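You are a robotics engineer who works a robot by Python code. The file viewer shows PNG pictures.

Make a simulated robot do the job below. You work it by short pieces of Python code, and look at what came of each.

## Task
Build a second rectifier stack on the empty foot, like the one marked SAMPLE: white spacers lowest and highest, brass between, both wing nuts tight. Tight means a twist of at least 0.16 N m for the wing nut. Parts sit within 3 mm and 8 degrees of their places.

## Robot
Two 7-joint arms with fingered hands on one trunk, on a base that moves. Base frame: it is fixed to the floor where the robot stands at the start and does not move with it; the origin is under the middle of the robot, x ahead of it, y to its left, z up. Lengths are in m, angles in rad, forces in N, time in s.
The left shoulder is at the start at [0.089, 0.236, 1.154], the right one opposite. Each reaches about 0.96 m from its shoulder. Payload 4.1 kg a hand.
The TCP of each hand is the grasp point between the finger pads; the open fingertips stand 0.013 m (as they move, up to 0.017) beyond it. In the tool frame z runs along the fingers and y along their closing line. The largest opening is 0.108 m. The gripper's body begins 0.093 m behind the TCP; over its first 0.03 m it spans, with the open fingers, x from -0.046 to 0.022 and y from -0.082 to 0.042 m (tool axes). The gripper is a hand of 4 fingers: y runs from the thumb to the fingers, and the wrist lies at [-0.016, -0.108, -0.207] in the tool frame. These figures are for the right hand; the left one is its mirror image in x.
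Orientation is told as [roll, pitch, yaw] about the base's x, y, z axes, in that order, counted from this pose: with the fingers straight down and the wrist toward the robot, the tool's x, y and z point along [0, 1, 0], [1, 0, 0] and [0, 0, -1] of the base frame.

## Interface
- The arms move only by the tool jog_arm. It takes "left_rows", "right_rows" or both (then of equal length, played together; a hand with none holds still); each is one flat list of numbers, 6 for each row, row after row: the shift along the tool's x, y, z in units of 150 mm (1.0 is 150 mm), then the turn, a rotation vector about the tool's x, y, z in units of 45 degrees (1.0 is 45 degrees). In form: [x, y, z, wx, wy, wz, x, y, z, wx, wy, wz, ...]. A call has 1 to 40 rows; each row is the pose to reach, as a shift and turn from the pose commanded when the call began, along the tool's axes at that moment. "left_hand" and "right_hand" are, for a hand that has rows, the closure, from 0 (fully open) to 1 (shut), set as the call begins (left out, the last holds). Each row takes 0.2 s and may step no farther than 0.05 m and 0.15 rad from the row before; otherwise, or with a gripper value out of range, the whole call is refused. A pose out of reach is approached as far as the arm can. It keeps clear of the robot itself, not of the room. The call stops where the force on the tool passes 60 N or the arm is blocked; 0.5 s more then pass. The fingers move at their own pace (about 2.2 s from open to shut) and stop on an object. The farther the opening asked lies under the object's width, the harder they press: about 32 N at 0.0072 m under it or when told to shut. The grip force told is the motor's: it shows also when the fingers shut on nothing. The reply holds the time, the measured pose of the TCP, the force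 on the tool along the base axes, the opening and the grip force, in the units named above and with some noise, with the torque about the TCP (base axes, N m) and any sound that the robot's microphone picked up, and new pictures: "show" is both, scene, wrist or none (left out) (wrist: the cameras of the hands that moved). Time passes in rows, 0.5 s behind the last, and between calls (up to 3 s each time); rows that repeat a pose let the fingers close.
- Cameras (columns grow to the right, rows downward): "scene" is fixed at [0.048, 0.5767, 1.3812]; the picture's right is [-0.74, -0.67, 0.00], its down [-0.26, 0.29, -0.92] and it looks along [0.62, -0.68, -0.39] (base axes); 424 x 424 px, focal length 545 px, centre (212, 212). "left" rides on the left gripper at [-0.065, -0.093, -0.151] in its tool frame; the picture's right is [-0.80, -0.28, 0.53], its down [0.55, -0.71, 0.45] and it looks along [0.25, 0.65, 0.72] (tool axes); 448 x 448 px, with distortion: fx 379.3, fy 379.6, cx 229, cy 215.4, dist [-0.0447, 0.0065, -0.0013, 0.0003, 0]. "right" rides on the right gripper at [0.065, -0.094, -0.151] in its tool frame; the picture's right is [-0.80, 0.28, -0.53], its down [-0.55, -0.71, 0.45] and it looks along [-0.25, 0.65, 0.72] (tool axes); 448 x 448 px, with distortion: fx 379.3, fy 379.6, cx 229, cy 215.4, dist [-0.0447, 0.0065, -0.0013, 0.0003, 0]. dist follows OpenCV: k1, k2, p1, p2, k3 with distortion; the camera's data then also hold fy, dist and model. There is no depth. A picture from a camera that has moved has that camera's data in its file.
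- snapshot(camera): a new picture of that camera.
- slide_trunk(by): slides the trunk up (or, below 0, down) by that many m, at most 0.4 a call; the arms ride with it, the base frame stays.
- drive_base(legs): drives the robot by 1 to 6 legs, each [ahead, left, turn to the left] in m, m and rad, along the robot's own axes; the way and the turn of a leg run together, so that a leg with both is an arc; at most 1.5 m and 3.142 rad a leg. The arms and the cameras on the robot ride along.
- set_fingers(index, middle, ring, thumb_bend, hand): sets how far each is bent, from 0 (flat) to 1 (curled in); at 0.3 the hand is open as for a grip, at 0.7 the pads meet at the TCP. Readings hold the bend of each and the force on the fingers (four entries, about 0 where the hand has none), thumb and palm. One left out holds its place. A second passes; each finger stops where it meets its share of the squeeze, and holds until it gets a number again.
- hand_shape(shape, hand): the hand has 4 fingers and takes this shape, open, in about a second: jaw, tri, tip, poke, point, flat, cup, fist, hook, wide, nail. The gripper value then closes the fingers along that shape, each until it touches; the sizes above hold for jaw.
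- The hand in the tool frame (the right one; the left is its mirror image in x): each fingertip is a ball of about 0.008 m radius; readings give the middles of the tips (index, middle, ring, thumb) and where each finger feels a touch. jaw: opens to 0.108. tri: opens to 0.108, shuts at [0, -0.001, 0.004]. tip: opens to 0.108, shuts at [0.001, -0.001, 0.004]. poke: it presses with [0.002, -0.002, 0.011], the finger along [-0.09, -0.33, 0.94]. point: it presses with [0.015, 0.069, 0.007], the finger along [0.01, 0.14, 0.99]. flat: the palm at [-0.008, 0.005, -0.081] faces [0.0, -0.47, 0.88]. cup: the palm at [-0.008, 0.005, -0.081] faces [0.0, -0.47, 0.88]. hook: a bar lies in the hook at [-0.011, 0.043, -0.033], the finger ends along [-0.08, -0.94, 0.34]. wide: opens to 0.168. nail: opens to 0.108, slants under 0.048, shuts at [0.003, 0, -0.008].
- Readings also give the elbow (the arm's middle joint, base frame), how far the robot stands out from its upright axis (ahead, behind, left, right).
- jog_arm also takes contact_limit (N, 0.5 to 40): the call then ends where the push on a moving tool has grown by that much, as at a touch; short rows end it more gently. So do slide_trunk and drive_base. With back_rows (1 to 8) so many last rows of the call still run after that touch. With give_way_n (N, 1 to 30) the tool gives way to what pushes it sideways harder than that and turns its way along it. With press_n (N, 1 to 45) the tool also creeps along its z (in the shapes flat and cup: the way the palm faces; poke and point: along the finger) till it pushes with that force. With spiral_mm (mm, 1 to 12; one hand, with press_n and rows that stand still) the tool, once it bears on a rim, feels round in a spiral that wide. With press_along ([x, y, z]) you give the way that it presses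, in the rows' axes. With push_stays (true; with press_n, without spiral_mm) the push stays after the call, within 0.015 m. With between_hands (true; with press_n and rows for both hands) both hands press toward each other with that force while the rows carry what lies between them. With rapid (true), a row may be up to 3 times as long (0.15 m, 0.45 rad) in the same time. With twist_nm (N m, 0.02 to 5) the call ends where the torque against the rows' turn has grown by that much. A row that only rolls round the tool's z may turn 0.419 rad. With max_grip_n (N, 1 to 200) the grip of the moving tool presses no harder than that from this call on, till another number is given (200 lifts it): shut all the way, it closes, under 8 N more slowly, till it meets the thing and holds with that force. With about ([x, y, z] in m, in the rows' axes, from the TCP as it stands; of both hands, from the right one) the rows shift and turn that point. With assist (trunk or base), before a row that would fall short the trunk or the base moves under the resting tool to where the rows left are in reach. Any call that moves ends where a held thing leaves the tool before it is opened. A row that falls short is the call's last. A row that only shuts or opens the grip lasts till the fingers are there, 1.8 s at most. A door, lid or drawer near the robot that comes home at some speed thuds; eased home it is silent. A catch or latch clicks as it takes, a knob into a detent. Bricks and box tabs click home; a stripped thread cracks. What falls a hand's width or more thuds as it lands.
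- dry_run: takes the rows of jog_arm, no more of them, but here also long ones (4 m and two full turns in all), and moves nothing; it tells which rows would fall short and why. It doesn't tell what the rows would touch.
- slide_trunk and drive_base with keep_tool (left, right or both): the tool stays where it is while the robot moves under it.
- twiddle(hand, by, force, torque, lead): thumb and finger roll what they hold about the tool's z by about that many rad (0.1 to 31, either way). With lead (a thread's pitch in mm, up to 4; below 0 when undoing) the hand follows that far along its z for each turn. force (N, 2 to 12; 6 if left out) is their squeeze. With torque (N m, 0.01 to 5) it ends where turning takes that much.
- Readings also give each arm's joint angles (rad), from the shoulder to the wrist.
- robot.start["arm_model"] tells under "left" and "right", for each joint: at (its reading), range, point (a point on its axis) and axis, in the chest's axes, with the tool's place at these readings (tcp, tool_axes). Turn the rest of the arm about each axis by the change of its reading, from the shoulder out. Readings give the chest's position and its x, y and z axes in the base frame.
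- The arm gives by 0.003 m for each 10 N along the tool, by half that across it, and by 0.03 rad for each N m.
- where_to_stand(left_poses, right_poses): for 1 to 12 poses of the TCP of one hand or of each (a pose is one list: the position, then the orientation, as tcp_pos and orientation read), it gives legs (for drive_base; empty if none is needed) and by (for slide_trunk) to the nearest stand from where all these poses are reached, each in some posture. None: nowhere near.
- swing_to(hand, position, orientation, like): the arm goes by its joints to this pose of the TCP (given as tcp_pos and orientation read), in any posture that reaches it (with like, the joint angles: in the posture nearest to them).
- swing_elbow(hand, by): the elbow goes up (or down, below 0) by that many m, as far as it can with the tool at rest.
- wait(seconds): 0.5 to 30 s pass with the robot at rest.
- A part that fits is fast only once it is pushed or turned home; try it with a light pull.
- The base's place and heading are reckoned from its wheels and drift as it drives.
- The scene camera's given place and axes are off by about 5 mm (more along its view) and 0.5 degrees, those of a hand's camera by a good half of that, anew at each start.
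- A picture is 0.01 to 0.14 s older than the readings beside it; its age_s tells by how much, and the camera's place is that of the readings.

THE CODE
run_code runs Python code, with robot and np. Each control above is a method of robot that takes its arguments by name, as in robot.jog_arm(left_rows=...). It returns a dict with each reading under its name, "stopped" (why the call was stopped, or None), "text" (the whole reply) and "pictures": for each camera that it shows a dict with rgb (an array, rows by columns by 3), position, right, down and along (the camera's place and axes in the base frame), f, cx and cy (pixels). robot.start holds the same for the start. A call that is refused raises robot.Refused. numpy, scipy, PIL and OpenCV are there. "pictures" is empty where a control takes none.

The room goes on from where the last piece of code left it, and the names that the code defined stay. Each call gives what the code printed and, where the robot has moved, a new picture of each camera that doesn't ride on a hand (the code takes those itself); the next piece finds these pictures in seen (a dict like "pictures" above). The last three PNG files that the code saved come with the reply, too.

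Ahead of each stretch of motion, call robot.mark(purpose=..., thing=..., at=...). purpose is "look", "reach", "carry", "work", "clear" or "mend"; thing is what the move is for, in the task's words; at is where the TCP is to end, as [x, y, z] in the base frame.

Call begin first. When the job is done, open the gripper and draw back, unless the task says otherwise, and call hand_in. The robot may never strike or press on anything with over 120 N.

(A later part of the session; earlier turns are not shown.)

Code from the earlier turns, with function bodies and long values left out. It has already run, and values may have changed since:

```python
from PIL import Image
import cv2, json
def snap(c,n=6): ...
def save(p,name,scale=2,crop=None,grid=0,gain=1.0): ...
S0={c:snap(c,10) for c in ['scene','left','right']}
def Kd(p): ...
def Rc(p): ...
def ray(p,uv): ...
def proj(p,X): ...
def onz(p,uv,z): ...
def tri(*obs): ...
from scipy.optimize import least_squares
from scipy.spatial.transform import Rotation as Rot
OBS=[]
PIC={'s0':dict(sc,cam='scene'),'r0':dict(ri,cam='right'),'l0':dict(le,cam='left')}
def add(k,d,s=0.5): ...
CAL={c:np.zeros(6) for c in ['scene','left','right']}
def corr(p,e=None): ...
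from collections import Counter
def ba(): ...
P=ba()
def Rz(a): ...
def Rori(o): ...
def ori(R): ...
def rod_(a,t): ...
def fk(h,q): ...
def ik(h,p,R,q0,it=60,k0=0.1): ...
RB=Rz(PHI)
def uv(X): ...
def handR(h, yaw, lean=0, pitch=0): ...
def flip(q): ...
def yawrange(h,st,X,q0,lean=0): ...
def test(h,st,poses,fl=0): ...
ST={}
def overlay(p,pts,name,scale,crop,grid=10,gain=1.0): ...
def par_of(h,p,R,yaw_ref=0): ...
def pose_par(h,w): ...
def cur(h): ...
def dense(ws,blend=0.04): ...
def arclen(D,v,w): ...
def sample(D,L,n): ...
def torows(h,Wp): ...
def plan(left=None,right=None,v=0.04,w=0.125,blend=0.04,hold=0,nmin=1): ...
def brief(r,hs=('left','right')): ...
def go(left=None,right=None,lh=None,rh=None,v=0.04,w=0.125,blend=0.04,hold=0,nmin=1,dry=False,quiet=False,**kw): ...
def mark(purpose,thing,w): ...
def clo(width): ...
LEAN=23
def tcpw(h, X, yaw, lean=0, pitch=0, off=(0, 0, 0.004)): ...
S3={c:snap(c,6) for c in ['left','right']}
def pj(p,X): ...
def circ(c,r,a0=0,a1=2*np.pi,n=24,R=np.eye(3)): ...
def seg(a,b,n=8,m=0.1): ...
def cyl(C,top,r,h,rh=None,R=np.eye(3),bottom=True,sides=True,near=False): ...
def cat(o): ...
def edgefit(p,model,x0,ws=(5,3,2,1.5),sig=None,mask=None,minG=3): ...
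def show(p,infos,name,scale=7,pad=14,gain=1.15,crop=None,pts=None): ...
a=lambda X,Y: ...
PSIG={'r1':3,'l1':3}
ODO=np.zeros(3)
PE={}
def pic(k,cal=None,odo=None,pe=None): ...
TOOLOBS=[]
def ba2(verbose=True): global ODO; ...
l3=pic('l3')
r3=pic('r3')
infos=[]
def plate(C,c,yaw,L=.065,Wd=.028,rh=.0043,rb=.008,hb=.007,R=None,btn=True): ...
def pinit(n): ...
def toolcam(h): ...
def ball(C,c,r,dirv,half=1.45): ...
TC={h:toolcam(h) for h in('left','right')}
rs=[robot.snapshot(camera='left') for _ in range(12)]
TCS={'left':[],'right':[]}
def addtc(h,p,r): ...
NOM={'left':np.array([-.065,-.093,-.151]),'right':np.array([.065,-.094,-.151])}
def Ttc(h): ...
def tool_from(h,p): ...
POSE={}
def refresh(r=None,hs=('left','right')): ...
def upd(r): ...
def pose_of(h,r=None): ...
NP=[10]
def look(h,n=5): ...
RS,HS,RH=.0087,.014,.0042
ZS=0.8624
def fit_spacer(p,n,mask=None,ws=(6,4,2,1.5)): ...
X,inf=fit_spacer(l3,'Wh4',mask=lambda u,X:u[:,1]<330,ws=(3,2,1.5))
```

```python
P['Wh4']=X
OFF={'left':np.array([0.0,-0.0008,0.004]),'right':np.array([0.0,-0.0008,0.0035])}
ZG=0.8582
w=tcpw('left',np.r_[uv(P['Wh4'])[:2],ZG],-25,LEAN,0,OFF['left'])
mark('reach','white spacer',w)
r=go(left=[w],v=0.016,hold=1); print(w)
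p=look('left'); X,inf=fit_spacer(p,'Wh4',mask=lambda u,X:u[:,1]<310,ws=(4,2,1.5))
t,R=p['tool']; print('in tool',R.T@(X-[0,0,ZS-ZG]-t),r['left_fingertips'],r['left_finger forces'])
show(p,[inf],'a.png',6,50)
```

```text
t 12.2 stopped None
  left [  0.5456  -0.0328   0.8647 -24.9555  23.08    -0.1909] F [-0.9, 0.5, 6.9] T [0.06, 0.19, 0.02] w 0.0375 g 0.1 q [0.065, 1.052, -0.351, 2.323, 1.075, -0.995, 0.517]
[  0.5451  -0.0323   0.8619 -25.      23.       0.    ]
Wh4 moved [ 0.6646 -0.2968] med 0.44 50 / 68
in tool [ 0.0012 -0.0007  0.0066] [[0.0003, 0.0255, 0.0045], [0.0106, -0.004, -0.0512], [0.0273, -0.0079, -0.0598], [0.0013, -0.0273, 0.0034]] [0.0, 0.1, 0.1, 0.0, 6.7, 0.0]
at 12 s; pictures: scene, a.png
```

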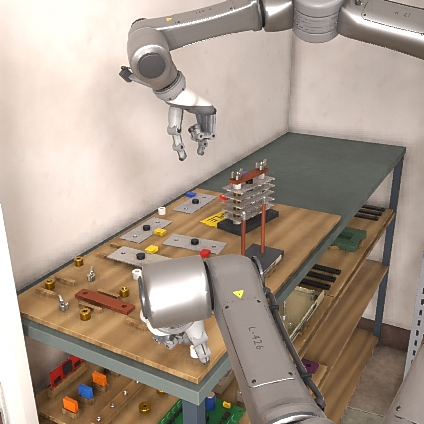

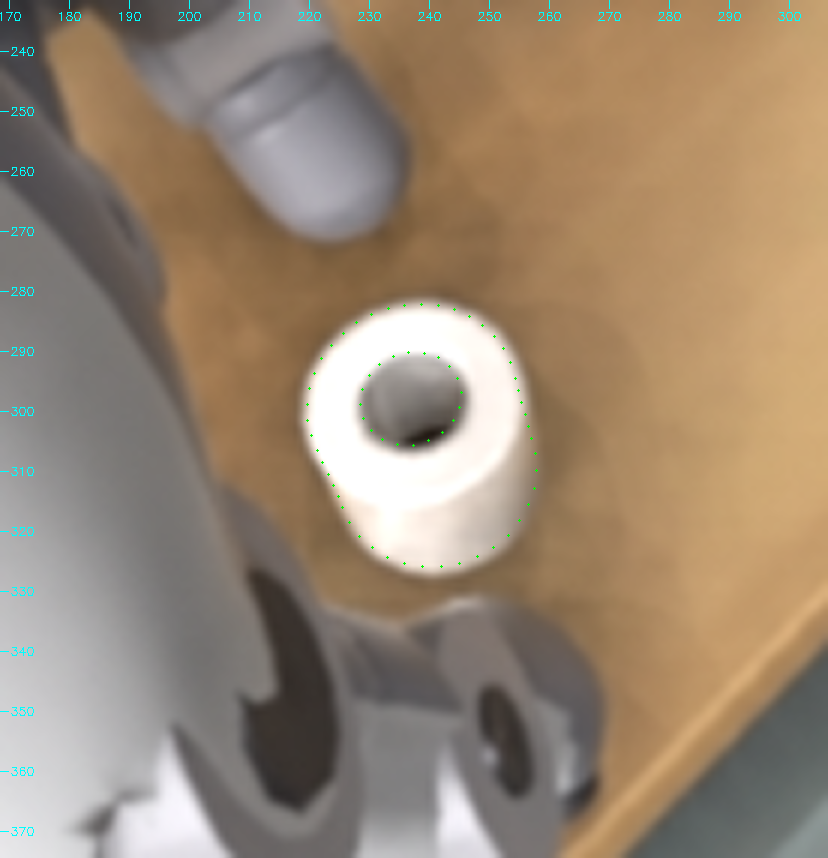

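```python
print(r['text'])
t,R=pose_of('left')
for k in r:
    if 'touch' in k: print(k,r[k])
print([ (t+R@np.array(f)).round(4) for f in r['left_fingertips']])
s=snap('scene',8); save(s,'a.png',12,(150,310,240,385),10)
x,inf=edgefit(p,lambda x:cyl(p['position'],np.r_[x[:2],ZS],x[2],x[3],x[4]),np.r_[X[:2],.009,.014,.0043],ws=(3,2,1.5)); print((x[:2]-X[:2])*1000,x[2:]*1000,inf['med'])
show(p,[inf],'b.png',10,15)
```

```text
time: 12.2
left_tcp_pos: [0.5402, 0.0901, 0.8647]
left_orientation: [-0.403, 0.003, -0.214]
left_force: [-0.9, 0.5, 6.9]
left_torque: [0.06, 0.19, 0.02]
left_width: 0.0375
left_finger_force: 0.1
left_shape: tip
left_bend: [0.56, 0.93, 0.95, 0.56]
left_finger forces: [0.0, 0.1, 0.1, 0.0, 6.7, 0.0]
left_fingertips: [[0.0003, 0.0255, 0.0045], [0.0106, -0.004, -0.0512], [0.0273, -0.0079, -0.0598], [0.0013, -0.0273, 0.0034]]
left_touch: [-, -, -, [0.0081, -0.0288, 0.0125]]
left_joint angles: [0.065, 1.052, -0.351, 2.323, 1.075, -0.995, 0.517]
left_elbow: [0.1288, 0.3176, 1.0176]
right_tcp_pos: [0.829, -0.2068, 1.05]
right_orientation: [0.002, -0.004, -1.659]
right_force: [-0.3, 0.1, 0.8]
right_torque: [0.0, 0.01, -0.01]
right_width: 0.0356
right_finger_force: 0.1
right_shape: tip
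right_bend: [0.57, 0.93, 0.95, 0.56]
right_finger forces: [0.0, 0.1, 0.0, 0.1, 0.0, 0.0]
right_fingertips: [[-0.0001, 0.0249, 0.0037], [-0.0099, -0.0043, -0.0512], [-0.0266, -0.0064, -0.0601], [-0.002, -0.0266, 0.0026]]
right_joint angles: [1.852, 0.408, -1.916, 0.834, -1.295, 1.878, -0.635]
right_elbow: [0.6375, -0.3678, 1.3342]
left joints allow a turn about the tool's z of: [3.665, -2.094]
trunk travel left (down, up): [-0.721, 0.219]
robot x, y, heading: [0.1399, -0.2559, 0.224]
stands out: [0.8, 0.289, 0.651, 0.305]
chest position: [0.1436, -0.2576, 1.2147]
chest axes: [[0.9753, 0.2207, -0.003], [-0.2207, 0.9753, -0.0013], [0.0027, 0.0019, 1.0]]
left_touch [None, None, None, [0.0081, -0.0288, 0.0125]]
[array([0.5639, 0.082 , 0.8604]), array([0.5418, 0.1189, 0.9077]), array([0.542 , 0.138 , 0.9091]), array([0.5125, 0.0945, 0.8612])]
[-0.2708 -0.0136] [ 9.0226 14.05    4.4181] 0.14539596895024381
at 12 s; pictures: a.png, b.png
```

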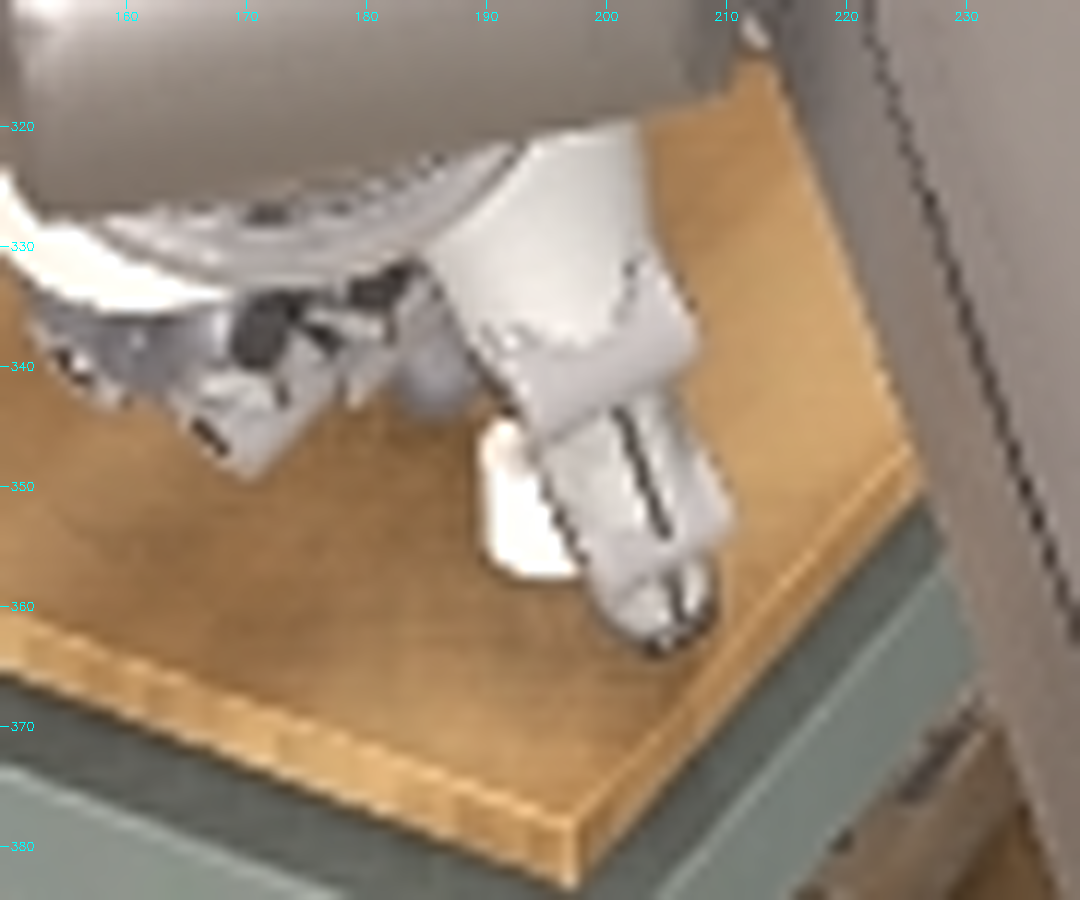

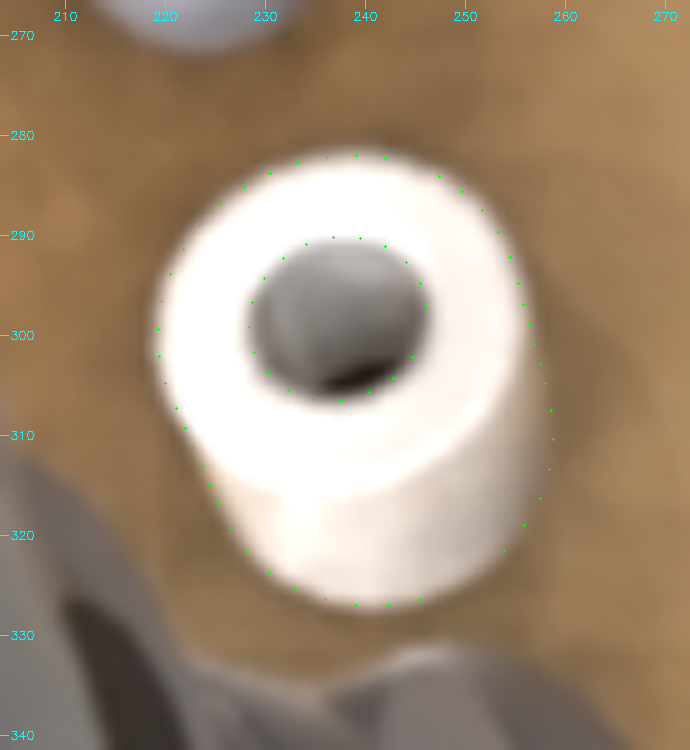

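```python
RS,HS,RH=.009,.014,.0044; ZS=0.864; ZT=0.850
add(p['key'],dict(Wh4=pj(p,np.r_[x[:2],0.8624])[0]),0.3)
add('l3',dict(Wh4=pj(l3,P['Wh4'])[0]),0.7)
import inspect
ZPRI=[]
def ba2(verbose=False):
    global ODO
    cnt=Counter(o[1] for o in OBS); names=[n for n in cnt if cnt[n]>1]; ix={n:i for i,n in enumerate(names)}
    X0=np.array([P[n] if n in P else tri(*[(pic(k),u) for k,m,u,s in OBS if m==n])[0] for n in names])
    cams=['scene','left','right']; sig={'scene':[.005,.005,.008,.009,.009,.009],'left':[.002,.002,.003,.005,.005,.005],'right':[.002,.002,.003,.005,.005,.005]}
    keys=[k for k in PIC if any(o[0]==k and o[1] in ix for o in OBS)]; nk=len(keys)
    G={k:[o for o in OBS if o[0]==k and o[1] in ix] for k in keys}
    G={k:(np.array([ix[o[1]] for o in g]),np.array([o[2] for o in g]),np.array([o[3] for o in g])[:,None]) for k,g in G.items()}
    flat=[ix[n] for n in names if n[:2] in('Y2','Ra','Rb','Rc','Bl')]; sp=[ix[n] for n in names if (n[0]=='B' and n[1].isdigit()) or n[:2]=='Wh']
    def f(x):
        E={c:x[6*i:6*i+6] for i,c in enumerate(cams)}; o=x[18:21]; pe=x[21:21+6*nk].reshape(-1,6); X=x[21+6*nk:].reshape(-1,3); r=[]
        for j,k in enumerate(keys):
            I,U,S=G[k]; r.append(((pj(pic(k,E,o,pe[j]),X[I])-U)/S).ravel()); r.append(pe[j]/(np.array([.0002]*3+[.0005]*3)*PSIG.get(k,1)))
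        for c in cams: r.append(E[c]/sig[c])
        for p,X_,u,s in TOOLOBS: r.append((pj(corr(p,E[p['cam']]),X_)[0]-u)/s)
        r.append(o/[.005,.005,.01]); r.append((X[flat,2]-X[flat,2].mean())/0.0003); r.append((X[sp,2]-X[sp,2].mean())/0.0003); r.append([(X[sp,2].mean()-ZS)/0.0003])
        return np.concatenate(r)
    x0=np.concatenate([CAL[c] for c in cams]+[ODO]+[PE.get(k,np.zeros(6)) for k in keys]+[X0.ravel()])
    s=least_squares(f,x0,x_scale=0.01,max_nfev=10)
    for i,c in enumerate(cams): CAL[c]=s.x[6*i:6*i+6]
    ODO=s.x[18:21]
    for j,k in enumerate(keys): PE[k]=s.x[21+6*j:27+6*j]
    P.update(dict(zip(names,s.x[21+6*nk:].reshape(-1,3))))
    C=np.sqrt(np.diag(np.linalg.inv(s.jac.T@s.jac)))
    print('rms',np.sqrt(np.mean(s.fun**2)),'odo',ODO)
    for i,c in enumerate(cams): print(c,CAL[c],'+-',C[6*i:6*i+6])
    if verbose:
        for k in keys: print(k,PE[k])
    print('plate z',s.x[21+6*nk:].reshape(-1,3)[flat,2].mean(),'spacer z',s.x[21+6*nk:].reshape(-1,3)[sp,2].mean())
PSIG.update(r1=5,l1=5)
def camtool(h):
    t,Rct=Ttc(h); q=dict(PIC['r3' if h=='right' else 'l3']); q['position']=t; q['right'],q['down'],q['along']=Rct; return q
# fingertip silhouettes: centre of the visible end, about 1.5 mm beyond the told tip
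for h,c,u in (('left',[0.0003,0.0255,0.0045],(223.7,258.1)),('right',[-0.0001,0.0249,0.0037],(235.3,253.4))):
    q=camtool(h); print(h,pj(corr(q),np.array(c)),pj(corr(q),np.array(c)+[0,-.0005,.0012]),u)
    TOOLOBS.append((q,np.array(c)+[0,-.0005,.0012],np.array(u),2.0))
ba2(True)
t,R=pose_of('left'); print('in tool',R.T@(P['Wh4']-[0,0,0.003]-t),uv(P['Wh4']))
```

```text
left [[223.2383 258.6021]] [[224.6973 260.1276]] (223.7, 258.1)
right [[238.7768 251.6007]] [[237.3341 253.1225]] (235.3, 253.4)
rms 0.3619910299262423 odo [-0.0007  0.001   0.0006]
scene [ 0.0001  0.0011  0.0037 -0.0042  0.0119 -0.005 ] +- [0.0024 0.0018 0.0025 0.0017 0.0023 0.002 ]
left [ 0.0008 -0.0017 -0.0011  0.0007  0.0036  0.0013] +- [0.0009 0.0008 0.001  0.0019 0.002  0.0016]
right [ 0.      0.0003 -0.0039  0.0035  0.005   0.001 ] +- [0.0009 0.0009 0.0011 0.0016 0.0021 0.0017]
s0 [ 0.  0.  0. -0.  0. -0.]
r0 [-0.      0.     -0.      0.0001  0.      0.0001]
l0 [-0.     -0.      0.     -0.      0.0001  0.0001]
r1 [-0.0004 -0.0007  0.0002 -0.002   0.0014 -0.0012]
l1 [ 0.0003  0.0002  0.      0.0004 -0.0015 -0.0009]
r3 [ 0. -0. -0. -0. -0. -0.]
l3 [ 0.     -0.0001 -0.     -0.0001 -0.     -0.    ]
l10 [-0.  0. -0.  0.  0. -0.]
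plate z 0.8524659911118597 spacer z 0.8639058819837518
in tool [ 0.     -0.0021  0.0041] [ 0.543  -0.0333  0.8639]
at 12 s; pictures: none, as the robot has not moved
```

```python
w=cur('left'); R=RB.T@pose_of('left')[1]; w[:3]+=R@np.array([0,-0.0013,0])+[0,0,0.0026]
mark('reach','white spacer',w)
r=go(left=[w],lh=1.0,nmin=2,hold=3,max_grip_n=8)
print(r['left_fingertips'],r['left_finger forces'],r.get('left_touch'))
p=look('left'); X,inf=fit_spacer(p,'Wh4',mask=lambda u,X:u[:,1]<305,ws=(4,2,1.5))
t,R=p['tool']; print('in tool',R.T@(X-t))
show(p,[inf],'a.png',7,40)
```

```text
t 13.7 stopped None
  left [  0.5448  -0.0319   0.8655 -24.9626  23.0513  -0.2305] F [-0.1, 0.4, -0.8] T [-0.01, 0.0, 0.04] w 0.0117 g 8.1 q [0.061, 1.056, -0.346, 2.33, 1.075, -0.995, 0.52]
[[-0.0008, 0.0106, 0.005], [0.0101, -0.0041, -0.0523], [0.0275, -0.007, -0.0611], [0.0011, -0.0179, 0.0023]] [4.5, 0.0, 0.0, 0.1, 4.5, 0.1] [[-0.0009, 0.0055, 0.0044], None, None, [0.0008, -0.0119, 0.0028]]
Wh4 moved [-2.4275  1.305 ] med 0.14 32 / 68
in tool [-0.0006 -0.0037  0.0019]
at 14 s; pictures: scene, a.png
```

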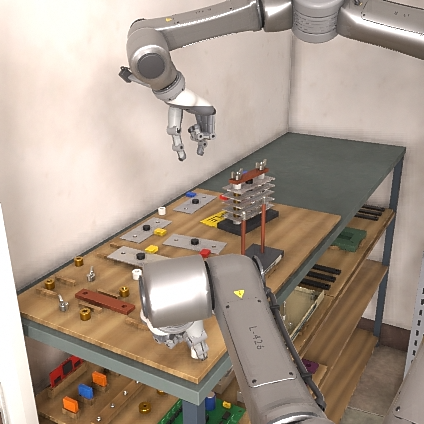

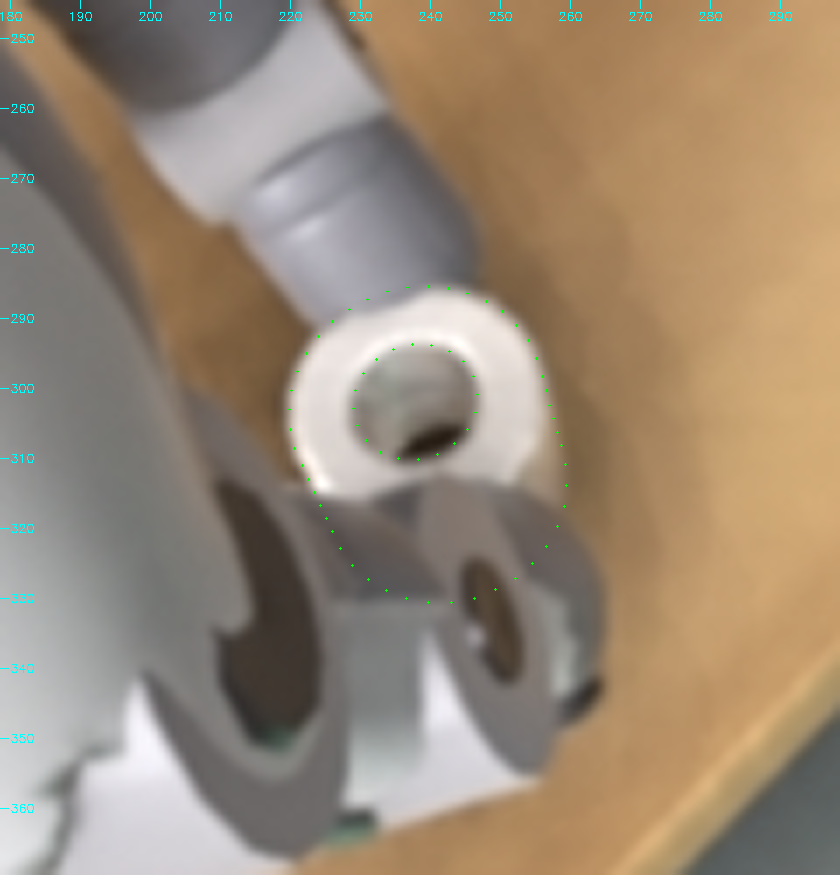

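```python
SP={'left':R.T@(X-t)}
w0=cur('left')
rod=uv(P['rodLt']); print(rod,uv(P['rodLb']),uv(P['rodRt']),uv(P['rodRb']))
w=tcpw('left',rod+[0.002,0.026,0.014+0.010],-25,LEAN,0,SP['left'])
mark('carry','white spacer',w)
r=go(left=[w0+[0,0,0.07,0,0,0],np.r_[w[0]-.01,w[1]+.09,w[2],w[3:]],w],v=0.035,hold=1); print(w)
print(r['left_finger forces'],r.get('left_touch'))
p=look('left'); t,R=p['tool']
inf=dict(u=pj(p,cat(cyl(p['position'],t+R@SP['left'],RS,HS,RH))[0]))
show(p,[inf],'a.png',7,crop=(200,250,340,390),pts={k:P[k] for k in('rodLt','rodRt','rodLb','rodRb')})
overlay(p,P,'b.png',2.4,(0,0,448,448),50)
```

```text
[ 0.5878 -0.2812  0.9862] [ 0.5867 -0.2801  0.8635] [ 0.5876 -0.371   0.9852] [ 0.5881 -0.3708  0.8629]
t 16.9 stopped None
  left [  0.5932  -0.2551   1.0125 -25.2128  22.9584   0.407 ] F [0.9, -0.1, -1.4] T [0.02, 0.03, 0.0] w 0.0111 g 8.2 q [0.74, 0.696, -0.686, 2.389, 0.867, -1.447, 1.126]
[  0.5937  -0.2556   1.0117 -25.      23.       0.    ]
[7.5, 0.0, 0.0, 0.0, 7.6, 0.1] [[-0.0015, 0.0053, 0.0034], None, None, [0.0004, -0.0124, 0.0029]]
at 17 s; pictures: scene, a.png, b.png
```

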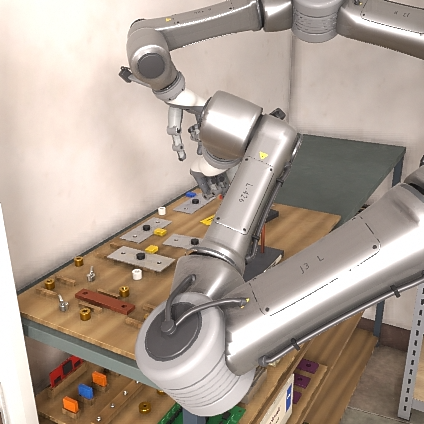

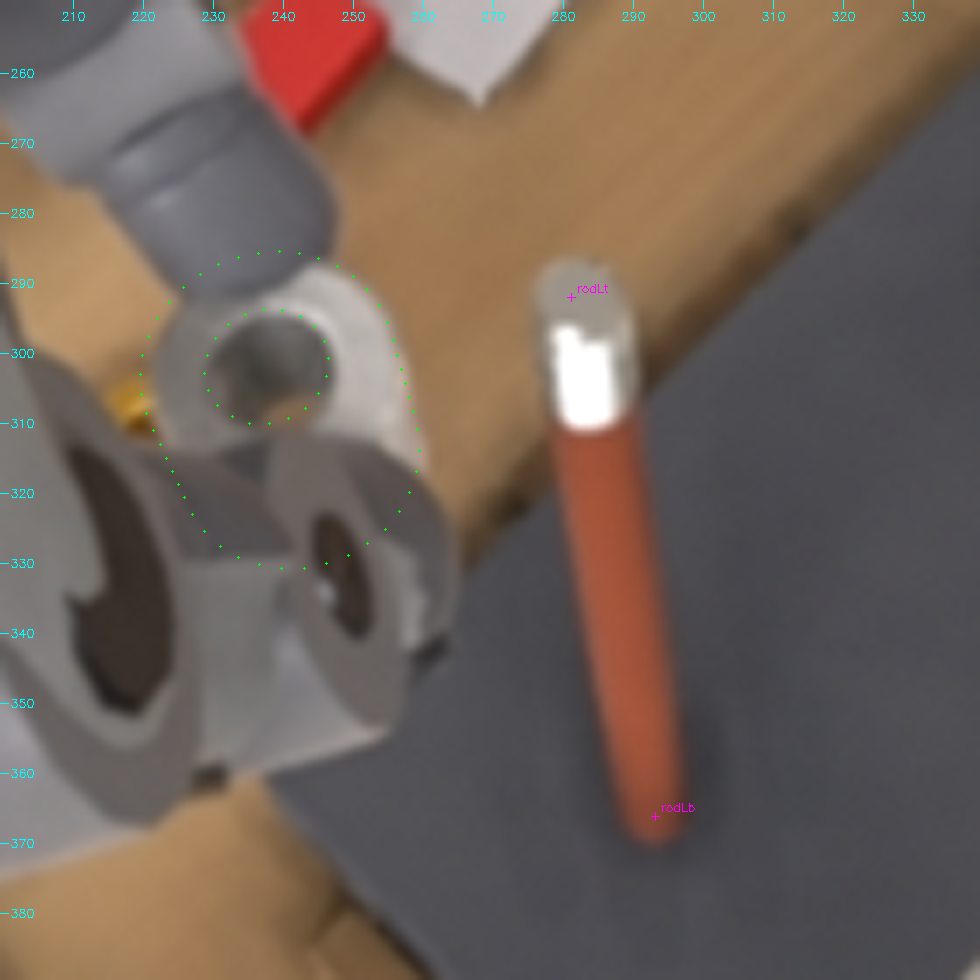

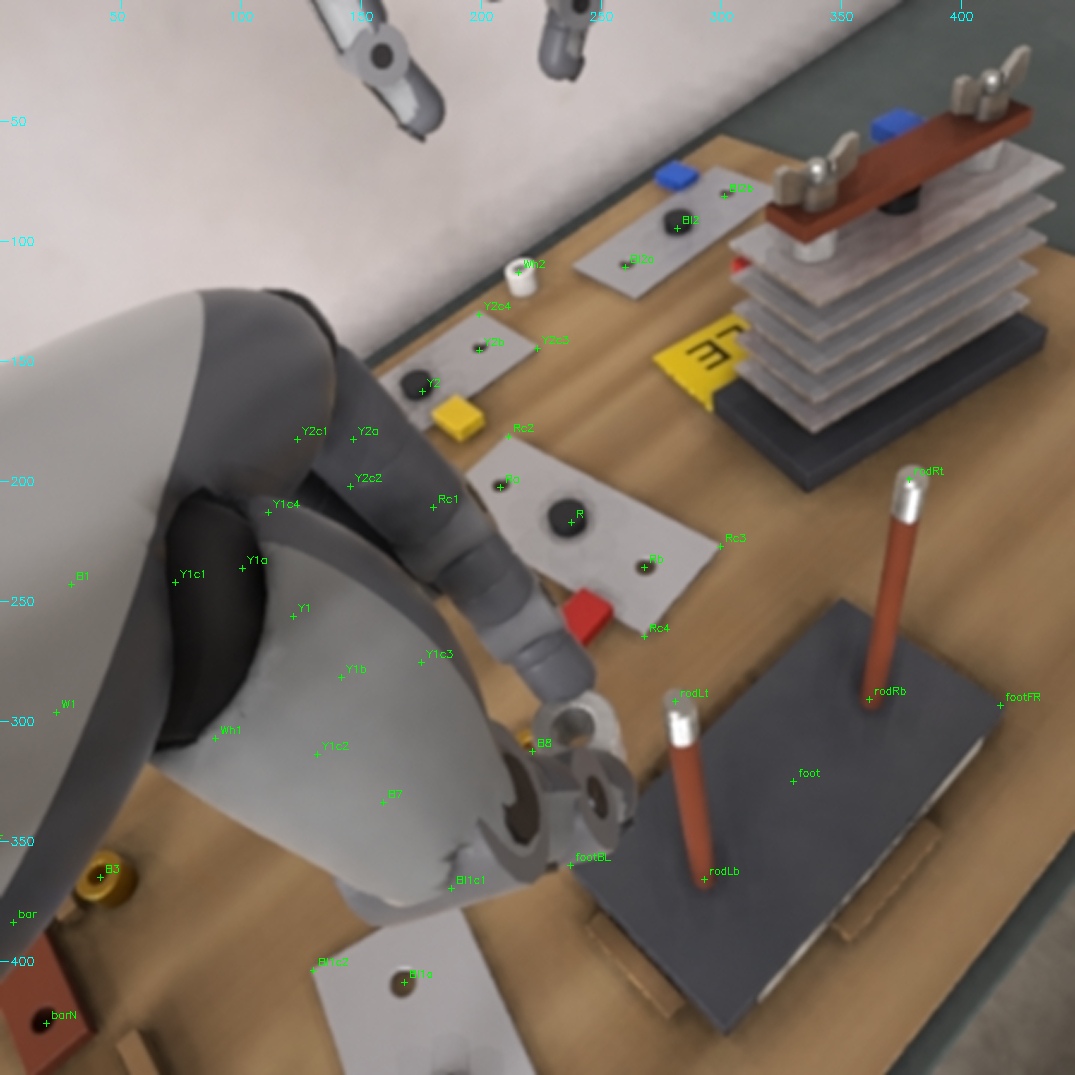

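```python
def rodm(C,x,y,zt,r,zb,tip=True,base=True):
    top=np.array([x,y,zt]); d=C-top; a=np.arctan2(d[1],d[0]); b=np.arccos(r/np.hypot(d[0],d[1])); o=[]
    for s in(-1,1):
        e=np.array([np.cos(a+s*b),np.sin(a+s*b),0])*r; o.append(seg(top+e-[0,0,.018],np.r_[x,y,zb]+e,24,.03))
    if base: o.append(circ(np.array([x,y,zb]),r,a-1.2,a+1.2,10))
    if tip: o+=[(A[::2],B[::2]) for A,B in ball(C,top,r,np.array([0,0,1.]),1.4)]
    return o
infos=[]; pL=p
for n in('rodL','rodR'):
    x,inf=edgefit(p,lambda x:rodm(p['position'],*x,0.8635),np.r_[P[n+'b'][:2],.9855,.0037],ws=(4,2,1.5)); infos.append(inf); print(n,uv(x[:3]),x[3],inf['med'])
    add(p['key'],{n+'t':pj(p,x[:3])[0],n+'b':pj(p,np.r_[x[:2],.8635])[0]},0.3)
OBS[:]=[o for o in OBS if not(o[0] in('r0','l3','r3') and o[1][:3]=='rod')]
for k,ns in(('r0',('rodL','rodR')),('l3',('rodL',)),('r3',('rodR',))):
    q=pic(k)
    for n in ns:
        x,inf=edgefit(q,lambda x:rodm(q['position'],*x,0.8635,tip=k!='l3'),np.r_[P[n+'b'][:2],.9855,.0037],ws=(3,2,1.5),sig=np.array([.003,.003,.003,.0005]),mask=(lambda u,X:(u[:,0]<290)|(u[:,0]>322)) if k=='r3' else None); print(k,n,uv(x[:3]),x[3],inf['med'])
        add(k,{n+'b':pj(q,np.r_[x[:2],.8635])[0]},0.4)
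        if k!='l3': add(k,{n+'t':pj(q,x[:3])[0]},0.5)
show(p,infos,'a.png')
def held(p,c0,mask=None,sig=(.002,.002,.001,.15,.15),ws=(3,2,1.5)):
    def Rm(x): return Rot.from_rotvec([x[3],x[4],0]).as_matrix()
    def m(x):
        R=Rm(x); top=c0+x[:3]; o=cyl(p['position'],top,RS,HS,RH,R,bottom=False,near=True)
        d=R.T@(p['position']-top); a=np.arctan2(d[1],d[0]); o.append(circ(top-HS*R[:,2],RH,a+np.pi-.55,a+np.pi+.55,8,R)); return o
    x,inf=edgefit(p,m,np.zeros(5),ws=ws,sig=np.array(sig),mask=mask); return c0+x[:3],Rm(x),x,inf
t,R=p['tool']
c,Rs,x,inf=held(p,t+R@SP['left'],mask=lambda u,X:(u[:,1]<312)&((u[:,1]>292)|(u[:,0]>245)))
print(x[:3]*1000,np.degrees(x[3:]),inf['med'],R.T@(c-t)); show(p,[inf],'b.png',16,10,1.3)
```

```text
rodL [ 0.5874 -0.2808  0.9856] 0.0038128084773621966 0.13676548379580009
rodR [ 0.5871 -0.3711  0.9858] 0.003782290087618316 0.16965706564977567
r0 rodL [ 0.5873 -0.2799  0.9877] 0.0028961306883634186 0.17707880391250092
r0 rodR [ 0.5879 -0.3709  0.9855] 0.0037846014088870105 0.13434637855081547
l3 rodL [ 0.5874 -0.2809  0.9855] 0.0037885335413873865 0.08916740036240481
r3 rodR [ 0.5882 -0.3711  0.9852] 0.0034061435152355963 0.13376583422804378
[-0.2936 -0.2297 -1.0554] [ 0.0666 -2.6273] 0.21238737056173052 [-0.0005 -0.0039  0.003 ]
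at 17 s; pictures: a.png, b.png
```

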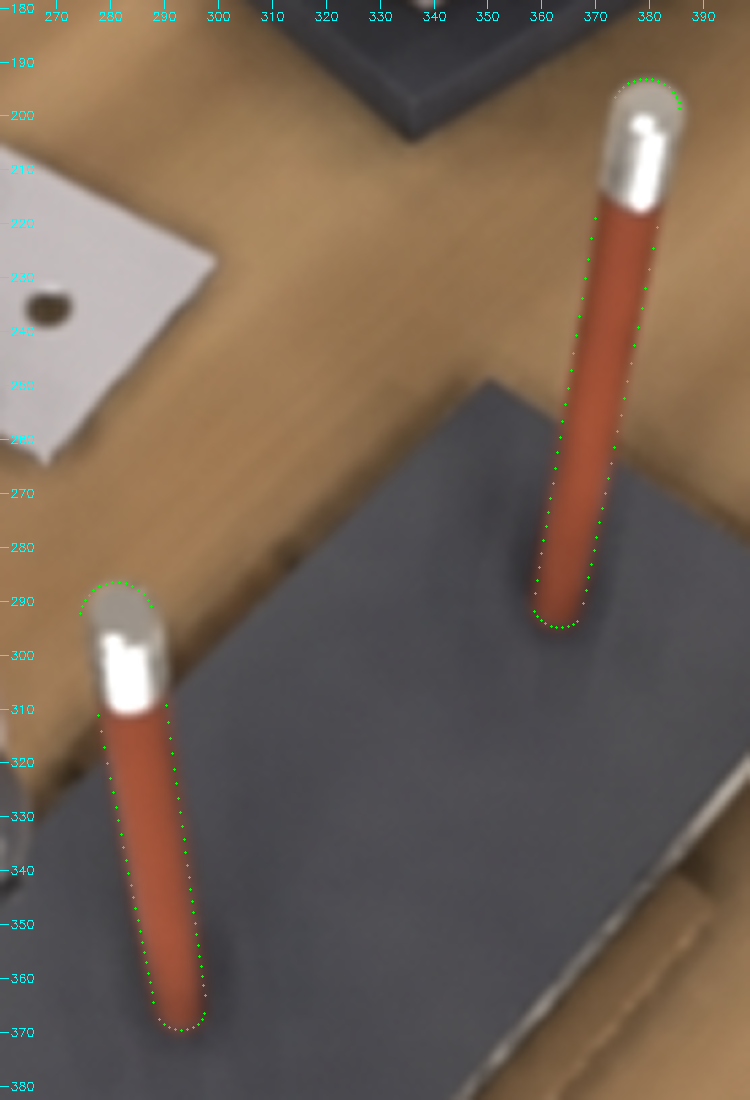

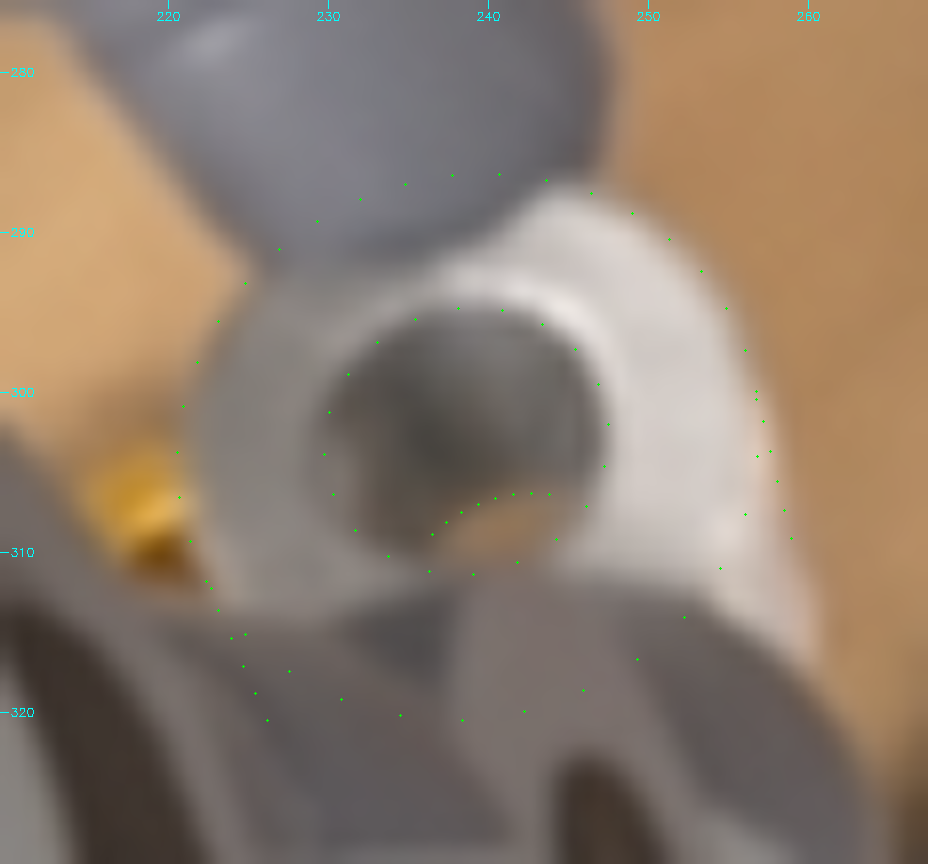

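```python
OBS[:]=[o for o in OBS if not(o[0] in('r0','r3') and o[1] in('rodLt','rodLb') )]
ROD={'L':np.array([0.5874,-0.2809]),'R':np.array([0.5877,-0.3710])}; ZTIP=0.9894; ZF=0.8637
SP['left']=R.T@(c-t)
BOT={'left':R.T@(c-HS*(Rs[:,2]+[0,0,1])/2-t)}
w=tcpw('left',np.r_[ROD['L'],ZTIP+0.002],-25,LEAN,0,BOT['left'])
mark('carry','white spacer',w-[0,0,ZTIP+.001-ZF,0,0,0])
r=go(left=[w+[0,0.004,0.004,0,0,0],w],v=0.014,hold=1); print(w)
def botpos(h): t,R=pose_of(h); return uv(t+R@BOT[h])
print('err',(botpos('left')-np.r_[ROD['L'],ZTIP])*1000)
p=look('left'); t,R=p['tool']
inf=dict(u=pj(p,cat(cyl(p['position'],t+R@SP['left'],RS,HS,RH))[0])); inf2=dict(u=pj(p,cat(rodm(p['position'],*(RB@np.r_[ROD['L'],.9856]),.0038,ZF))[0]),col=(0,255,255))
show(p,[inf,inf2],'a.png',9,crop=(200,265,300,385))
```

```text
t 18.4 stopped None
  left [  0.591   -0.2814   1.007  -24.9182  22.6742  -0.0004] F [0.1, -1.2, -0.2] T [-0.02, 0.04, 0.0] w 0.0112 g 7.8 q [0.771, 0.635, -0.742, 2.365, 0.815, -1.471, 1.162]
[  0.5914  -0.2811   1.0079 -25.      23.       0.    ]
err [-0.3906 -0.2708  1.0092]
at 18 s; pictures: scene, a.png
```

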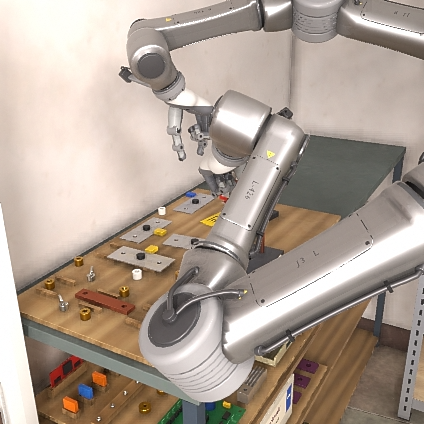

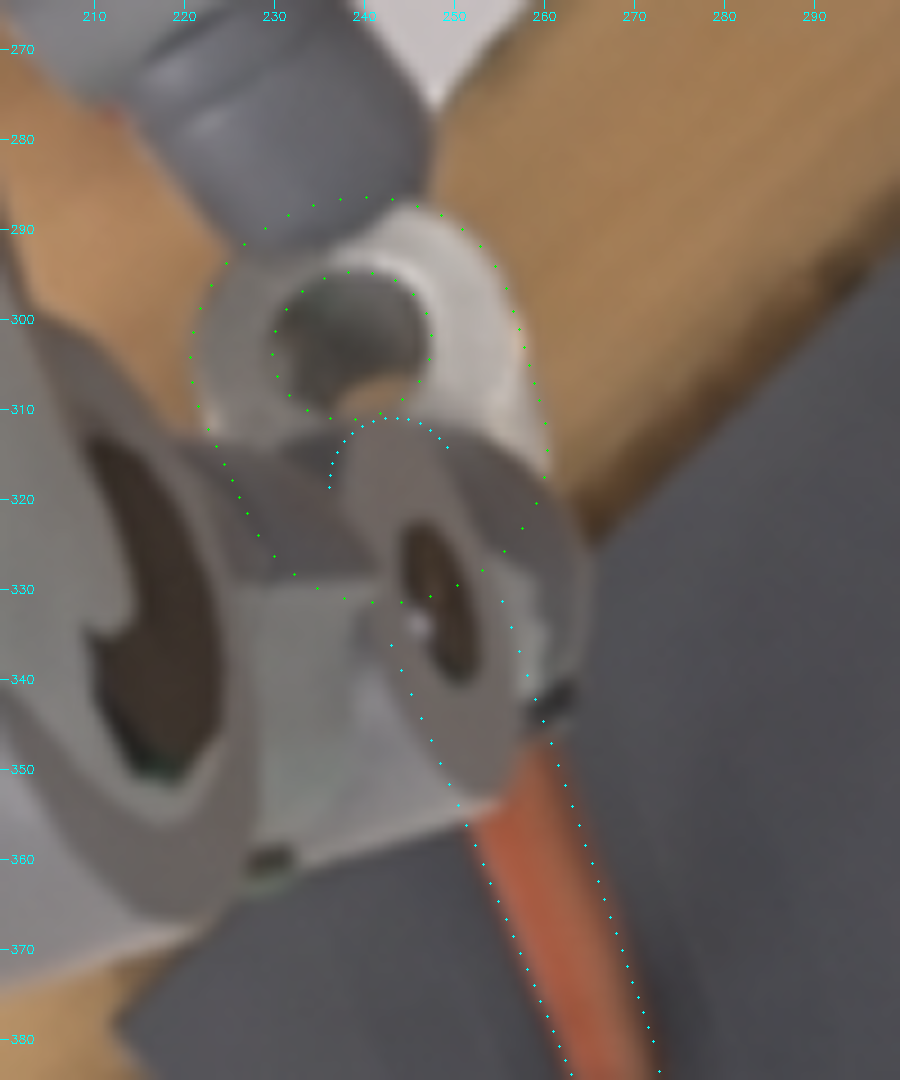

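```python
w=tcpw('left',np.r_[ROD['L'],ZTIP-0.019],-25,LEAN,0,BOT['left'])
r=go(left=[w],v=0.004,contact_limit=4)
print('err',(botpos('left')-np.r_[ROD['L'],ZTIP])*1000,r['left_finger forces'],r.get('left_touch'))
p=look('left'); t,R=p['tool']
inf=dict(u=pj(p,cat(cyl(p['position'],t+R@SP['left'],RS,HS,RH))[0])); inf2=dict(u=pj(p,cat(rodm(p['position'],*(RB@np.r_[ROD['L'],.9856]),.0038,ZF))[0]),col=(0,255,255))
show(p,[inf,inf2],'a.png',9,crop=(200,265,300,385))
```

```text
t 20.5 stopped None
  left [  0.592   -0.281    0.9863 -24.9138  23.1767  -0.3103] F [-0.2, -0.4, -0.3] T [0.01, 0.01, -0.03] w 0.0131 g 7.9 q [0.731, 0.632, -0.761, 2.347, 0.784, -1.436, 1.138]
err [  0.467    0.0269 -19.6232] [7.4, 0.0, 0.1, 0.1, 7.6, 0.1] [[-0.002, 0.0052, 0.0043], None, None, [-0.0003, -0.0112, 0.0028]]
at 20 s; pictures: scene, a.png
```

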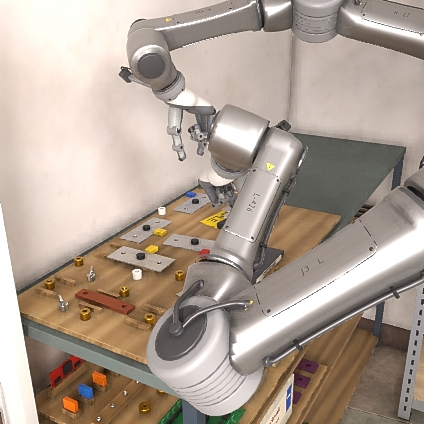

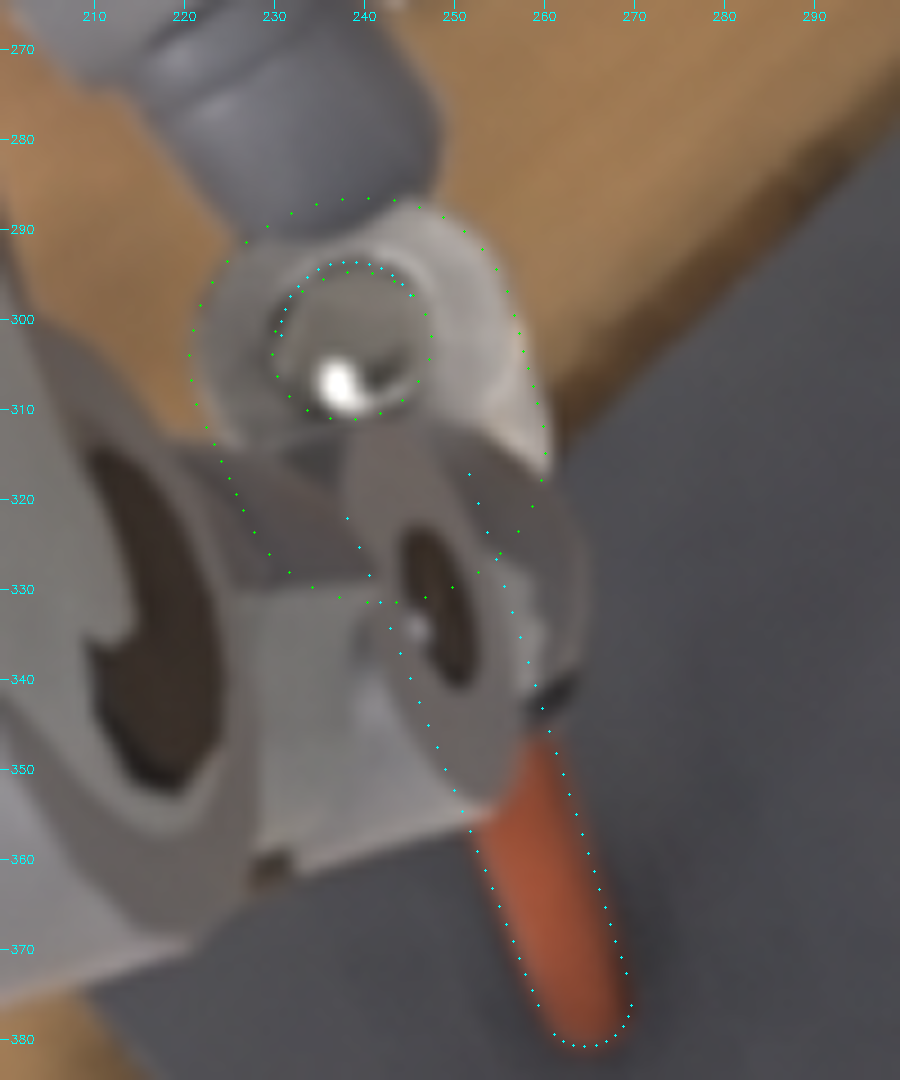

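```python
w=tcpw('left',np.r_[ROD['L'],ZF+0.0015],-25,LEAN,0,BOT['left'])
r=go(left=[w],v=0.005,contact_limit=4)
print('err',(botpos('left')-np.r_[ROD['L'],ZF])*1000,r['left_finger forces'],r.get('left_touch'))
p=look('left'); t,R=p['tool']
inf=dict(u=pj(p,cat(cyl(p['position'],t+R@SP['left'],RS,HS,RH))[0])); inf2=dict(u=pj(p,cat(rodm(p['position'],*(RB@np.r_[ROD['L'],.9856]),.0038,ZF))[0]),col=(0,255,255))
show(p,[inf,inf2],'a.png',2.4,crop=(0,0,448,448))
```

```text
t 25.8 stopped None
  left [  0.5917  -0.2819   0.8836 -25.1712  23.2592   0.2558] F [-2.0, 0.1, 0.4] T [-0.01, 0.02, -0.01] w 0.0112 g 8.4 q [0.55, 0.6, -0.869, 2.227, 0.583, -1.246, 1.019]
err [ 0.3156 -0.8999  3.3996] [6.3, 0.0, 0.0, 0.0, 8.6, 0.0] [[-0.0009, 0.0053, 0.0044], None, None, [0.0, -0.0121, 0.0028]]
at 26 s; pictures: scene, a.png
```

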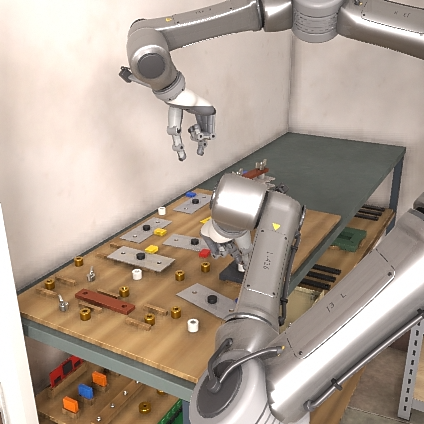

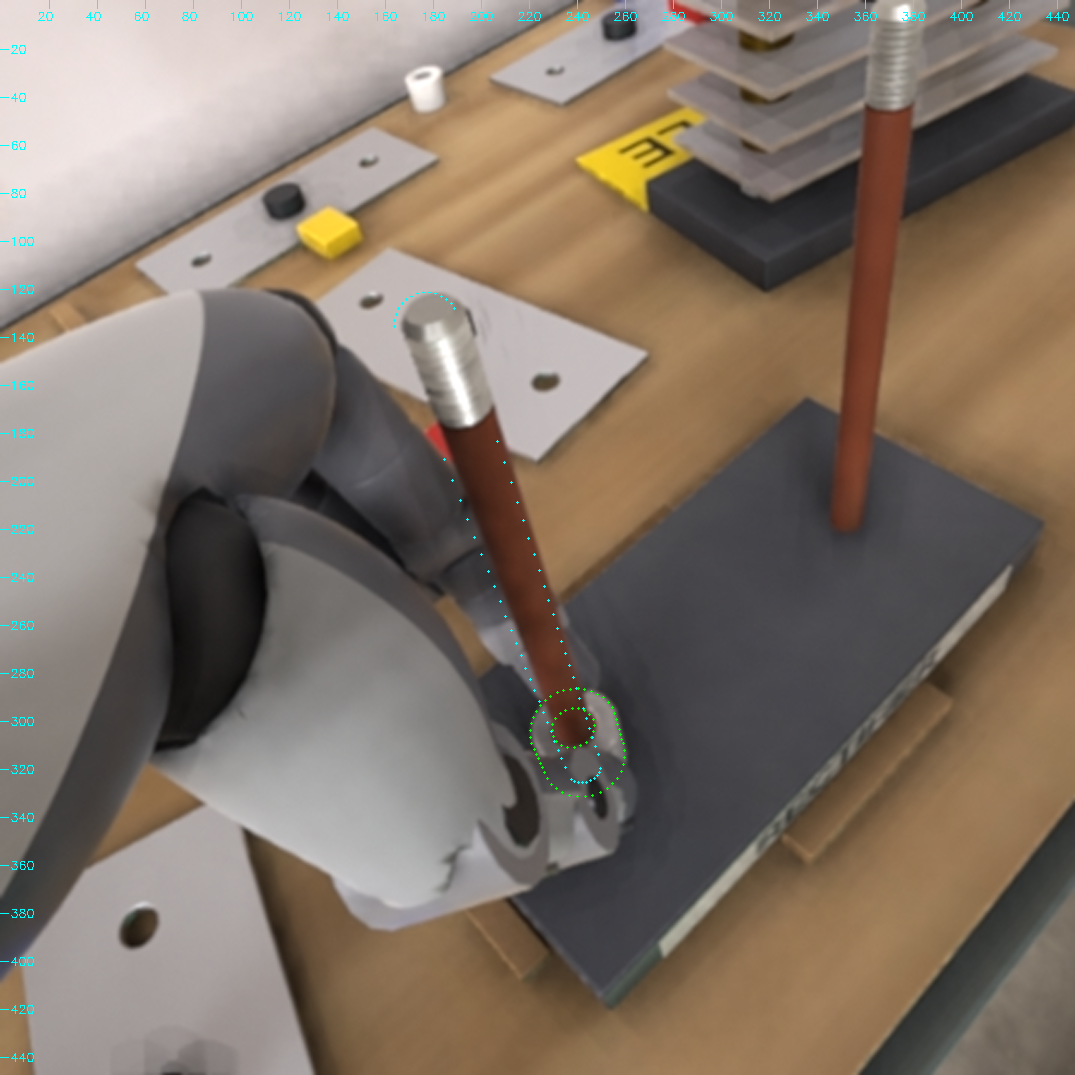

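```python
def ortho(p,z,u0,u1,v0,v1,res=0.0005):
    U,V=np.meshgrid(np.arange(u1,u0,-res),np.arange(v1,v0,-res),indexing='ij')
    X=np.stack([U,V,0*U+z],-1).reshape(-1,3)@RB.T; q=pj(p,X).astype(np.float32).reshape(U.shape+(2,))
    Y=(X-p['position'])@np.array([p['right'],p['down'],p['along']]).T; bad=((Y[:,2]<0.02)|(np.hypot(Y[:,0],Y[:,1])>Y[:,2]*1.0)).reshape(U.shape); q[bad]=-9
    im=cv2.remap(np.clip(np.asarray(p['rgb'])*1.15,0,255).astype(np.uint8),q[...,0],q[...,1],cv2.INTER_CUBIC)
    for u in np.arange(np.ceil(u0/.02)*.02,u1,.02):
        y=int((u1-u)/res); cv2.line(im,(0,y),(8,y),(0,255,255),1); cv2.putText(im,'%.2f'%u,(10,y+4),0,.35,(0,255,255),1)
    for v in np.arange(np.ceil(v0/.02)*.02,v1,.02):
        x=int((v1-v)/res); cv2.line(im,(x,0),(x,8),(0,255,255),1); cv2.putText(im,'%.2f'%v,(x-16,20),0,.33,(0,255,255),1)
    return im
Image.fromarray(ortho(pic('l1'),0.856,0.6,0.98,-0.26,0.04,0.0004)).save('a.png')
Image.fromarray(ortho(pic('r0'),0.856,0.52,0.98,-0.56,-0.04,0.0005)).save('b.png')
Image.fromarray(ortho(pic('s0'),0.856,0.5,0.98,-0.34,0.04,0.0005)).save('c.png')
for k,u in (('l1',(285,229.5)),('l1',(447,125)),('l0',(295,159)),('l0',(435,20)),('r1',(0,68)),('r1',(273,255)),('r0',(260,143))):
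    print(k,uv(onz(pic(k),u,0.838)))
print(uv(tri((pic('l1'),(285,229.5)),(pic('l0'),(295,159)))[0]))
```

```text
l1 [0.946  0.0278 0.838 ]
l1 [ 0.9452 -0.2521  0.838 ]
l0 [0.9487 0.0273 0.838 ]
l0 [ 0.954  -0.2605  0.838 ]
r1 [ 0.9486 -0.1352  0.838 ]
r1 [ 0.948  -0.6943  0.838 ]
r0 [ 0.9441 -0.4982  0.838 ]
[0.9445 0.0276 0.8414]
at 26 s; pictures: a.png, b.png, c.png
```

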